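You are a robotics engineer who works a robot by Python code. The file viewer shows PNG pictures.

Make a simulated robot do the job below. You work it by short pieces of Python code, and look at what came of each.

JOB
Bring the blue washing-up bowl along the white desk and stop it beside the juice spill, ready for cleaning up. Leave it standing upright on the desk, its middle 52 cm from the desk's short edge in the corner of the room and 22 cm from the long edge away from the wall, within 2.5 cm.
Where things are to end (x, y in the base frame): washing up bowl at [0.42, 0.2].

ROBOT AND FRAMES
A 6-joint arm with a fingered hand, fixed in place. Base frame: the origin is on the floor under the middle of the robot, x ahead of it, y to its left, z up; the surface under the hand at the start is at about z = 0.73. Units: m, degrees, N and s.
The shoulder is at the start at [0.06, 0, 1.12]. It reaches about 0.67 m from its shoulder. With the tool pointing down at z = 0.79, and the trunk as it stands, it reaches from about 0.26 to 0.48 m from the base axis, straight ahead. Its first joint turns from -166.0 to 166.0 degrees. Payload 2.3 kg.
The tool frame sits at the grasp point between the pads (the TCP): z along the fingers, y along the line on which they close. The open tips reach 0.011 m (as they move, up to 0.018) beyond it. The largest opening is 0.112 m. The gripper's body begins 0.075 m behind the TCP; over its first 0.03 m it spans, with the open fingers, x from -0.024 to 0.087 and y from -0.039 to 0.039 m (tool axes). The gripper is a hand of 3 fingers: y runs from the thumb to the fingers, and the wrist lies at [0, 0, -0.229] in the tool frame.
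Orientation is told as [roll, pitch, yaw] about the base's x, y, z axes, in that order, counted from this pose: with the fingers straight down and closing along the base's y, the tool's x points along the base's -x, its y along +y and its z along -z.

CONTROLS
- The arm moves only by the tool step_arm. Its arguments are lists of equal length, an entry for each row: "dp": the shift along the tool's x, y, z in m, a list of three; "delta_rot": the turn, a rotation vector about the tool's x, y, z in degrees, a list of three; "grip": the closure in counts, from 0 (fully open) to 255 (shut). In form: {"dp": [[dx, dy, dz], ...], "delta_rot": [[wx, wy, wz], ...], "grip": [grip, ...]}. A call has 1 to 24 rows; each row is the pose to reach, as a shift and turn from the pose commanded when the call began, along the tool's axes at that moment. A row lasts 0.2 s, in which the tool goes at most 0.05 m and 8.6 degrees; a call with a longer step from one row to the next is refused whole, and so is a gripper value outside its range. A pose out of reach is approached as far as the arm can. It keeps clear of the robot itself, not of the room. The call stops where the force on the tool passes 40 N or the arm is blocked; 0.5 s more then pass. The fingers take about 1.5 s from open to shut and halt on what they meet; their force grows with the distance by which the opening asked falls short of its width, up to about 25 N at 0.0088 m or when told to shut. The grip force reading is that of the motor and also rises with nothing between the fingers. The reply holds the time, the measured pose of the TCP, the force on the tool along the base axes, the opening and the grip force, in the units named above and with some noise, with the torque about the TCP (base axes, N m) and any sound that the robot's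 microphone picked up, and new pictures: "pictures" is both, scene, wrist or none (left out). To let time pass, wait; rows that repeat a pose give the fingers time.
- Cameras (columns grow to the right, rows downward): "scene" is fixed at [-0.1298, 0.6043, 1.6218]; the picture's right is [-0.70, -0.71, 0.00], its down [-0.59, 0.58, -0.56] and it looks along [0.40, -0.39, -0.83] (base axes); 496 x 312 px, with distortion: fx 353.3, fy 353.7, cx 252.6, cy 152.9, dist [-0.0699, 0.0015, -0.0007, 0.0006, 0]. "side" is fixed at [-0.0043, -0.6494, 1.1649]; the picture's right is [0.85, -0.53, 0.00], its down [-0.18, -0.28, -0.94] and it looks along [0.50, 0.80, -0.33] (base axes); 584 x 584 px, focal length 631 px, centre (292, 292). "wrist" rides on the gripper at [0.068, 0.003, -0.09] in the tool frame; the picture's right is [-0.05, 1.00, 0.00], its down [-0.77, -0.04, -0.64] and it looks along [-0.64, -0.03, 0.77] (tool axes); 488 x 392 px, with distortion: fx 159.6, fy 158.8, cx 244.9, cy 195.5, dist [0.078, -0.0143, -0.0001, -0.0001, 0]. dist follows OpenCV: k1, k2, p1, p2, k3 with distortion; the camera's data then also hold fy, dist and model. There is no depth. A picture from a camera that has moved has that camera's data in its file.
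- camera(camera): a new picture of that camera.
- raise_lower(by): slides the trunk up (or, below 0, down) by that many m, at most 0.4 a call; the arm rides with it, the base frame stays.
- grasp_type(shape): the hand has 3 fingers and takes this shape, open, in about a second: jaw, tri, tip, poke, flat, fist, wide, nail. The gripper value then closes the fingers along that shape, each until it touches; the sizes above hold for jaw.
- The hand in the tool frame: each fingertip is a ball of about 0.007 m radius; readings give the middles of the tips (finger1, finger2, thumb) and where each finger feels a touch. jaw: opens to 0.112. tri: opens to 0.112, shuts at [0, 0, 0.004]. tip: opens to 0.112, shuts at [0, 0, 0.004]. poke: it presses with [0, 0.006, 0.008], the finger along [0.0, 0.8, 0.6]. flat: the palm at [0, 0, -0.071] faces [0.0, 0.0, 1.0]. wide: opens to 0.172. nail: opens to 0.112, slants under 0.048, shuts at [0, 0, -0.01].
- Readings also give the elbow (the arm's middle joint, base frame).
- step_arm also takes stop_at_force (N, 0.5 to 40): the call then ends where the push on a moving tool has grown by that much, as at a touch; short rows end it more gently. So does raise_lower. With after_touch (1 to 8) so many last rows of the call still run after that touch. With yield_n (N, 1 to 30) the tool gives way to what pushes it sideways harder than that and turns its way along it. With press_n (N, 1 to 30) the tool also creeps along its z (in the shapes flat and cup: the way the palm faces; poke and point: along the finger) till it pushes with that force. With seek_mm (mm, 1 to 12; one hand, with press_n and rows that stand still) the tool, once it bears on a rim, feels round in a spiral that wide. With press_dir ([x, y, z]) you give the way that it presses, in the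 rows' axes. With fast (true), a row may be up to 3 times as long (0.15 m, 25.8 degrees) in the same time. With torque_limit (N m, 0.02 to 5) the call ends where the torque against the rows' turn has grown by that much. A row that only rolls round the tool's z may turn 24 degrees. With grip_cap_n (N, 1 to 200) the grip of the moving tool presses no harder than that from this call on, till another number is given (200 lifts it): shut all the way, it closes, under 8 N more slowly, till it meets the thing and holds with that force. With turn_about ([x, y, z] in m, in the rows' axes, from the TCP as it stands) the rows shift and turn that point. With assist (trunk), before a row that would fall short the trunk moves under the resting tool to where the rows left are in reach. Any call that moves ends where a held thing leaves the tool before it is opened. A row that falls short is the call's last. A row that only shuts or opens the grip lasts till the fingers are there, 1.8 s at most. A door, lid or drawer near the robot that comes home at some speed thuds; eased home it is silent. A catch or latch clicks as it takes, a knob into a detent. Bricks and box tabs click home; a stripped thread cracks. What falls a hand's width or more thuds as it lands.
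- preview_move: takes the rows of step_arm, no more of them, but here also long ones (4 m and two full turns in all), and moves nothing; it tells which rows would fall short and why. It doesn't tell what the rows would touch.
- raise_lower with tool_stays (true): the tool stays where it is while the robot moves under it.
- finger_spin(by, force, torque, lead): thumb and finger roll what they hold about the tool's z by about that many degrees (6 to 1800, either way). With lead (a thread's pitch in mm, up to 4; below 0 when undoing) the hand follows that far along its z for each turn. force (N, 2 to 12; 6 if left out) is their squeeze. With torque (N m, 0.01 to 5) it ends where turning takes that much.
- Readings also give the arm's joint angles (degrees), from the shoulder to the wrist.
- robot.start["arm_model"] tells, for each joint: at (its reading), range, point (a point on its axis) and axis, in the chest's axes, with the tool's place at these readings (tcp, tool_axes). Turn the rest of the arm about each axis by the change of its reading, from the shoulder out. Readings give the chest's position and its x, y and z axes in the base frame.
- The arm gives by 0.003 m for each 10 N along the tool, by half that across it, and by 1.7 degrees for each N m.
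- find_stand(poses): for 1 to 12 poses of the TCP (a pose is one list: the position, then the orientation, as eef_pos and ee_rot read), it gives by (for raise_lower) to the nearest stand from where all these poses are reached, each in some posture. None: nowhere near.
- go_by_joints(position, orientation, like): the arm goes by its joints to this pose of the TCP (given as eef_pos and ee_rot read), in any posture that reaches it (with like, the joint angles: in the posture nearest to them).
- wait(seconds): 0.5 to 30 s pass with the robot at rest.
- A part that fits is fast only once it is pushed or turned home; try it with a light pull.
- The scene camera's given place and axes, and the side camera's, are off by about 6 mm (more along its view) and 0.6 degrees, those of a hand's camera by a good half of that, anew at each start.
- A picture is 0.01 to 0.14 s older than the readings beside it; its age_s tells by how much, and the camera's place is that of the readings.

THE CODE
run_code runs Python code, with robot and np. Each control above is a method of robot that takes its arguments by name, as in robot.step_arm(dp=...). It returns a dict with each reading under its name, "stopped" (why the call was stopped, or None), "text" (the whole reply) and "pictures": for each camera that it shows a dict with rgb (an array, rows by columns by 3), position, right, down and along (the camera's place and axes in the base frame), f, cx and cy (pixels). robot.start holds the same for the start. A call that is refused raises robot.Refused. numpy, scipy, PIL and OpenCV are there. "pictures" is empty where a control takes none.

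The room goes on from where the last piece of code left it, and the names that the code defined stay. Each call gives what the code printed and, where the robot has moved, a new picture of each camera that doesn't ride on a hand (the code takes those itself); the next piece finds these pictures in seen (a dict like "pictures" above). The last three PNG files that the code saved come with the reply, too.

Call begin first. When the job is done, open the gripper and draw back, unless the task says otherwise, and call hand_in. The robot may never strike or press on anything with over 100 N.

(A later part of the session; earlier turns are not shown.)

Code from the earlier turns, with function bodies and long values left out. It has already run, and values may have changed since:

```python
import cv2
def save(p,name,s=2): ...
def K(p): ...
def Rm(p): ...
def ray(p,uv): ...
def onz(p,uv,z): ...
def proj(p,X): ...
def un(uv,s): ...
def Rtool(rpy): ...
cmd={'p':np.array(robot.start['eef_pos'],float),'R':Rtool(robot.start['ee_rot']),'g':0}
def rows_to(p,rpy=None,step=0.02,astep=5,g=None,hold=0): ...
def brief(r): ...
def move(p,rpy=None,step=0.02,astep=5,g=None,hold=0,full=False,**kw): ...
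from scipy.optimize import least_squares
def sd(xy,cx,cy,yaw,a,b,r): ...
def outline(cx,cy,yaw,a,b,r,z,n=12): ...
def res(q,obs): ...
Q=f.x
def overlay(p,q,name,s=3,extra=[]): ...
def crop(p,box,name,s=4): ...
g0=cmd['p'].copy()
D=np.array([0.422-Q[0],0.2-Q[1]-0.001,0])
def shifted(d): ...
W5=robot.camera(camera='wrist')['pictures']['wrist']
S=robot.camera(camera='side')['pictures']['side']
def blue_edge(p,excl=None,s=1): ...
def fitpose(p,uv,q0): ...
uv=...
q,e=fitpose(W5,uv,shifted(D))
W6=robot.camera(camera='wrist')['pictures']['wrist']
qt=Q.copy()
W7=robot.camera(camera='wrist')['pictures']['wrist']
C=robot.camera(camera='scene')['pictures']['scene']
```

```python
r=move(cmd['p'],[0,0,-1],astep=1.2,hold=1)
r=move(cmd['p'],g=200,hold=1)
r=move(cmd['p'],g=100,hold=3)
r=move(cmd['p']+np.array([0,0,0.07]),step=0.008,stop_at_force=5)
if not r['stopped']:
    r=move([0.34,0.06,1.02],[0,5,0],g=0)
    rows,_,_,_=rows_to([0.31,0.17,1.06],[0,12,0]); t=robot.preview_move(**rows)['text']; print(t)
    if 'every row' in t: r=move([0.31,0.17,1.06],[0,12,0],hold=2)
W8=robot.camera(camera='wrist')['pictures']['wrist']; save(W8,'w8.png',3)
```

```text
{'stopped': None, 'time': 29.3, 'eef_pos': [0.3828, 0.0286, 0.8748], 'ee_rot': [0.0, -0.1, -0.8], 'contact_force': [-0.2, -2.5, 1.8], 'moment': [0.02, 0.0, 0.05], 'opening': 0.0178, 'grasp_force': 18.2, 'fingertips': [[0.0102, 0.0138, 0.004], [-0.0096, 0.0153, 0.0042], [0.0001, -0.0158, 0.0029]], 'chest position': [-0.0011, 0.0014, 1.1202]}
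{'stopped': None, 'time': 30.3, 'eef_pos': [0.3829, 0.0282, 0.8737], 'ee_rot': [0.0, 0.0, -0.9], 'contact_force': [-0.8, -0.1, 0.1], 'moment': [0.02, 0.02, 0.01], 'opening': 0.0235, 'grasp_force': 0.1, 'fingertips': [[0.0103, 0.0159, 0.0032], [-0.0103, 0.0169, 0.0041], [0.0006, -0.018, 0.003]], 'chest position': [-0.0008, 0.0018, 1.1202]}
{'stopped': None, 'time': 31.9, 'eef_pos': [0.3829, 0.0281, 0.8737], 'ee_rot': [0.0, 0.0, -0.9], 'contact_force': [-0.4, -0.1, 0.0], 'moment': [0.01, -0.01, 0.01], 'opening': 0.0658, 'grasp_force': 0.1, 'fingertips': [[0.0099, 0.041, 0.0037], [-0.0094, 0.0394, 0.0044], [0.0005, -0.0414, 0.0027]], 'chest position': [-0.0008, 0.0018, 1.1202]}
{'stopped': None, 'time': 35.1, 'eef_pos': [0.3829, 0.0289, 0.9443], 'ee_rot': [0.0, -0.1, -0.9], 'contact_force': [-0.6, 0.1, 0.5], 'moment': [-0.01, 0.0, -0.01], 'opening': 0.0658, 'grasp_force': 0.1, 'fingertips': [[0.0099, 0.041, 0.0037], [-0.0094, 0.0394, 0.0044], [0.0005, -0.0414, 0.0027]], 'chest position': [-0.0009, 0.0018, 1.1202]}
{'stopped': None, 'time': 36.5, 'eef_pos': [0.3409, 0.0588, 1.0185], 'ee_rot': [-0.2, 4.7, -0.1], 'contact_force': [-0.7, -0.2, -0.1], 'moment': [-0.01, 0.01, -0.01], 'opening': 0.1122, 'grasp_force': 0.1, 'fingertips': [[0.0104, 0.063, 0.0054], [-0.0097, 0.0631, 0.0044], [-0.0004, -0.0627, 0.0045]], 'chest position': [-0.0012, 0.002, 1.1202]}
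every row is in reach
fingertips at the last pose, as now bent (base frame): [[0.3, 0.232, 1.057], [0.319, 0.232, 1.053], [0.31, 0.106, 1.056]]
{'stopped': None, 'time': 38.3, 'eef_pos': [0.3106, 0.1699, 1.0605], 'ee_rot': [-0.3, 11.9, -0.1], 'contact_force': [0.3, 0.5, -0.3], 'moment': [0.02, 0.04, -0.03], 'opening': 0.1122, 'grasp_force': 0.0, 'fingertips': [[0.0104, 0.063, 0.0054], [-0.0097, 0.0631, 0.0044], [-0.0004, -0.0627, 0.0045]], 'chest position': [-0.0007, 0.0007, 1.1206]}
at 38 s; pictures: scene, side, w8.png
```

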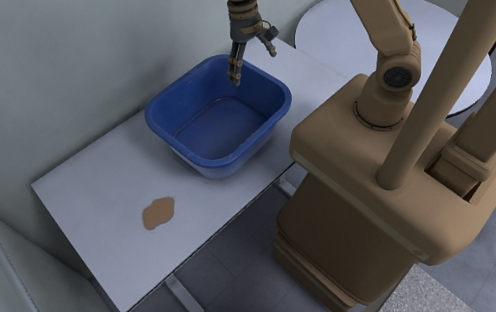

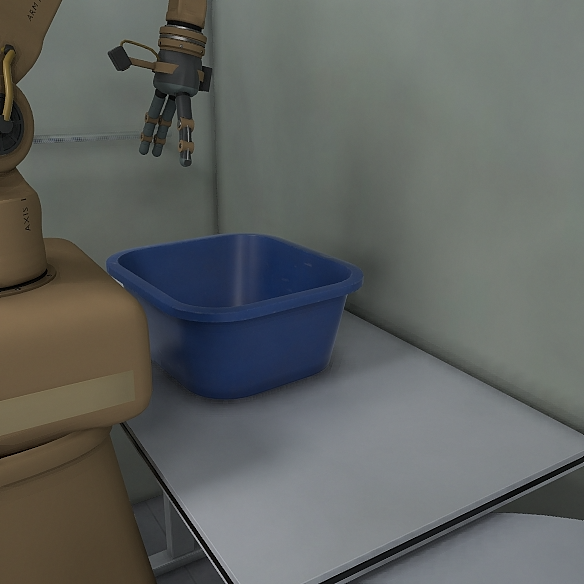

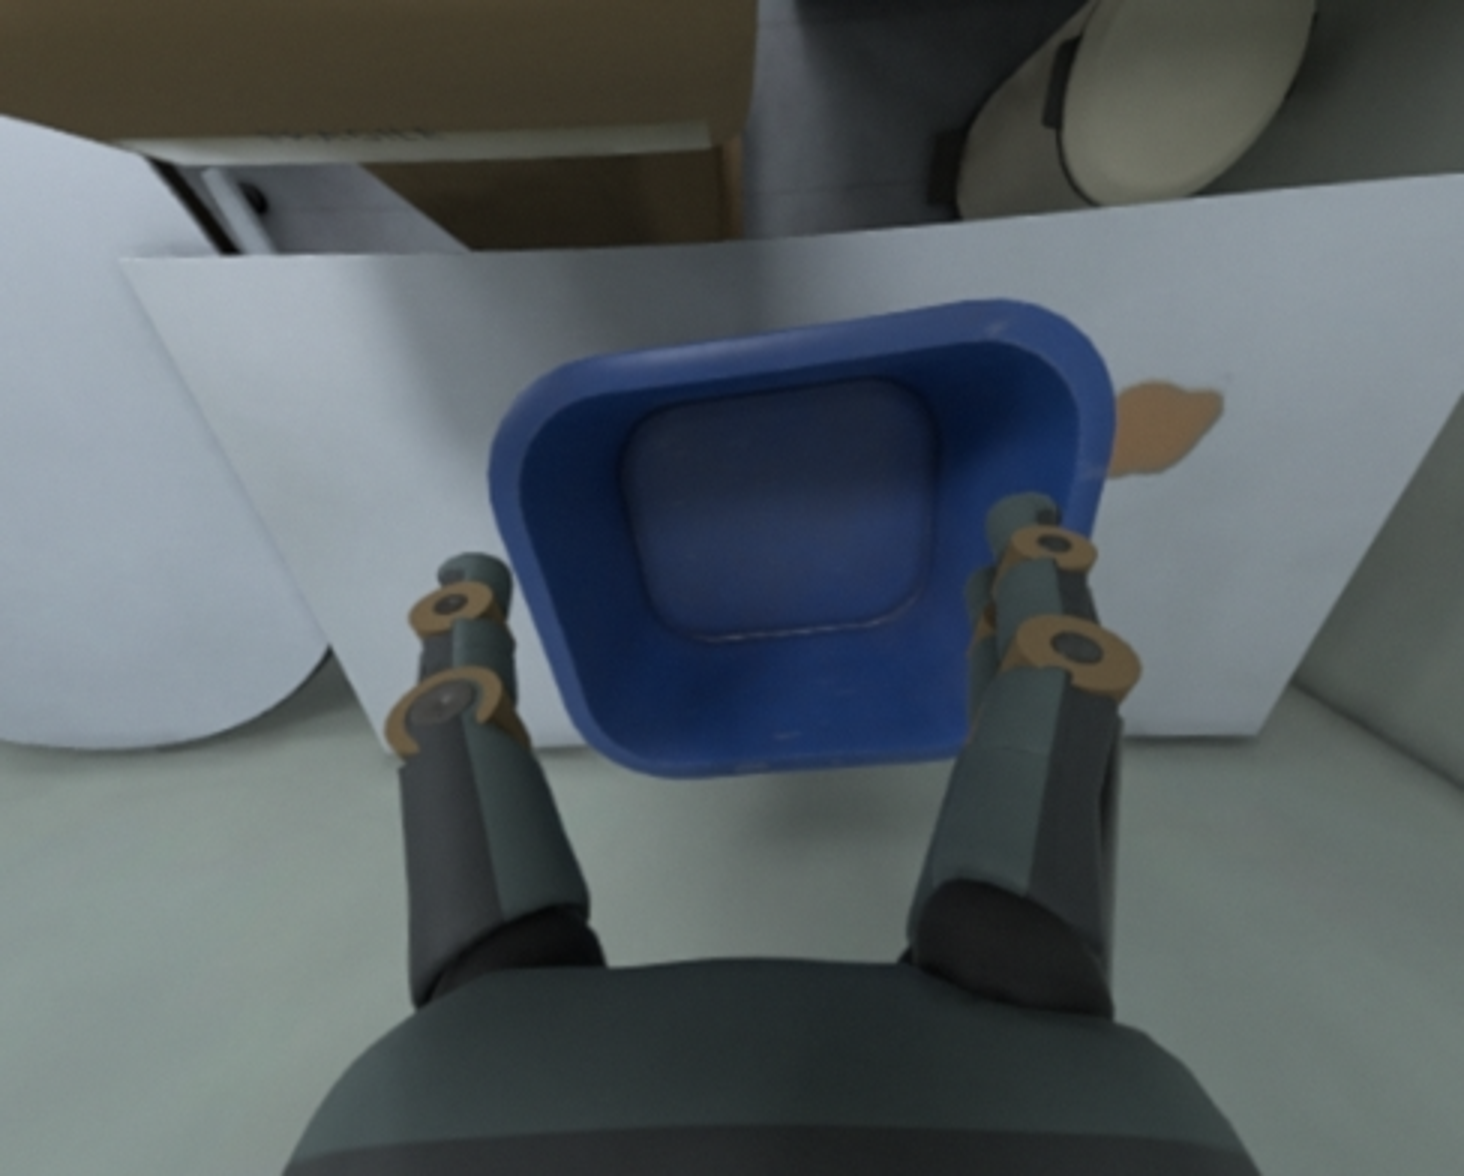

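```python
uv=un([[490,475],[500,425],[535,382],[585,358],[700,343],[850,320],[985,299],[1040,308],[1090,345],[1115,410],[1108,470],[1095,535],[505,545],[545,640],[585,735],[625,768],[680,779],[800,771],[940,760]],3)
q,e=fitpose(W8,uv,qt); print('rim',q,np.degrees(q[2]),e)
bot=un([[621,470],[635,425],[670,403],[780,388],[870,378],[915,390],[940,435],[933,530],[920,590],[880,622],[790,633],[710,641],[665,622],[638,560]],3)
xy=onz(W8,bot,0.735)[:,:2]
fb=least_squares(lambda q:sd(xy,*q),[0.42,0.2,0.08,0.12,0.14,0.065]);print('bottom',fb.x,np.std(fb.fun))
near=onz(W8,un([[470,252],[740,240],[960,221],[1220,194]],3),0.73); short=onz(W8,un([[1257,735],[1350,590],[1460,405]],3),0.73)
print(near,short); print('from long edge',q[0]-near[:,0].mean(),'from short edge',short[:,1].mean()-q[1])
r=move([0.31,-0.08,1.06],[0,5,0],hold=2)
```

```text
rim [0.4239 0.2026 0.0824] 4.722081656263771 0.0010933182656333517
bottom [0.4237 0.202  0.0693 0.1199 0.14   0.0672] 0.0007277993537465789
[[ 0.2069 -0.0223  0.73  ]
 [ 0.206   0.1729  0.73  ]
 [ 0.2051  0.3267  0.73  ]
 [ 0.2045  0.4931  0.73  ]] [[0.6957 0.7236 0.73  ]
 [0.5139 0.7273 0.73  ]
 [0.3513 0.723  0.73  ]]
from long edge 0.21828769569304152 from short edge 0.5220069442604699
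{'stopped': None, 'time': 41.5, 'eef_pos': [0.3111, -0.0803, 1.0602], 'ee_rot': [-0.1, 5.2, 0.0], 'contact_force': [-0.6, -0.2, 0.4], 'moment': [-0.02, 0.01, 0.02], 'opening': 0.1122, 'grasp_force': 0.1, 'fingertips': [[0.0104, 0.063, 0.0054], [-0.0097, 0.0631, 0.0044], [-0.0004, -0.0627, 0.0045]], 'chest position': [0.0001, 0.0012, 1.1185]}
at 41 s; pictures: scene, side
```

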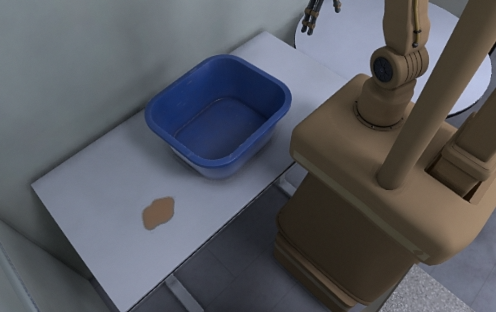

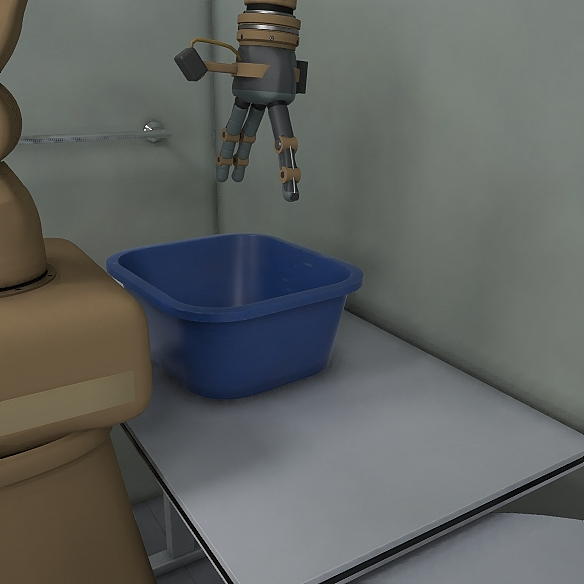

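Request:
hand_in()

```text
Handed in.
```

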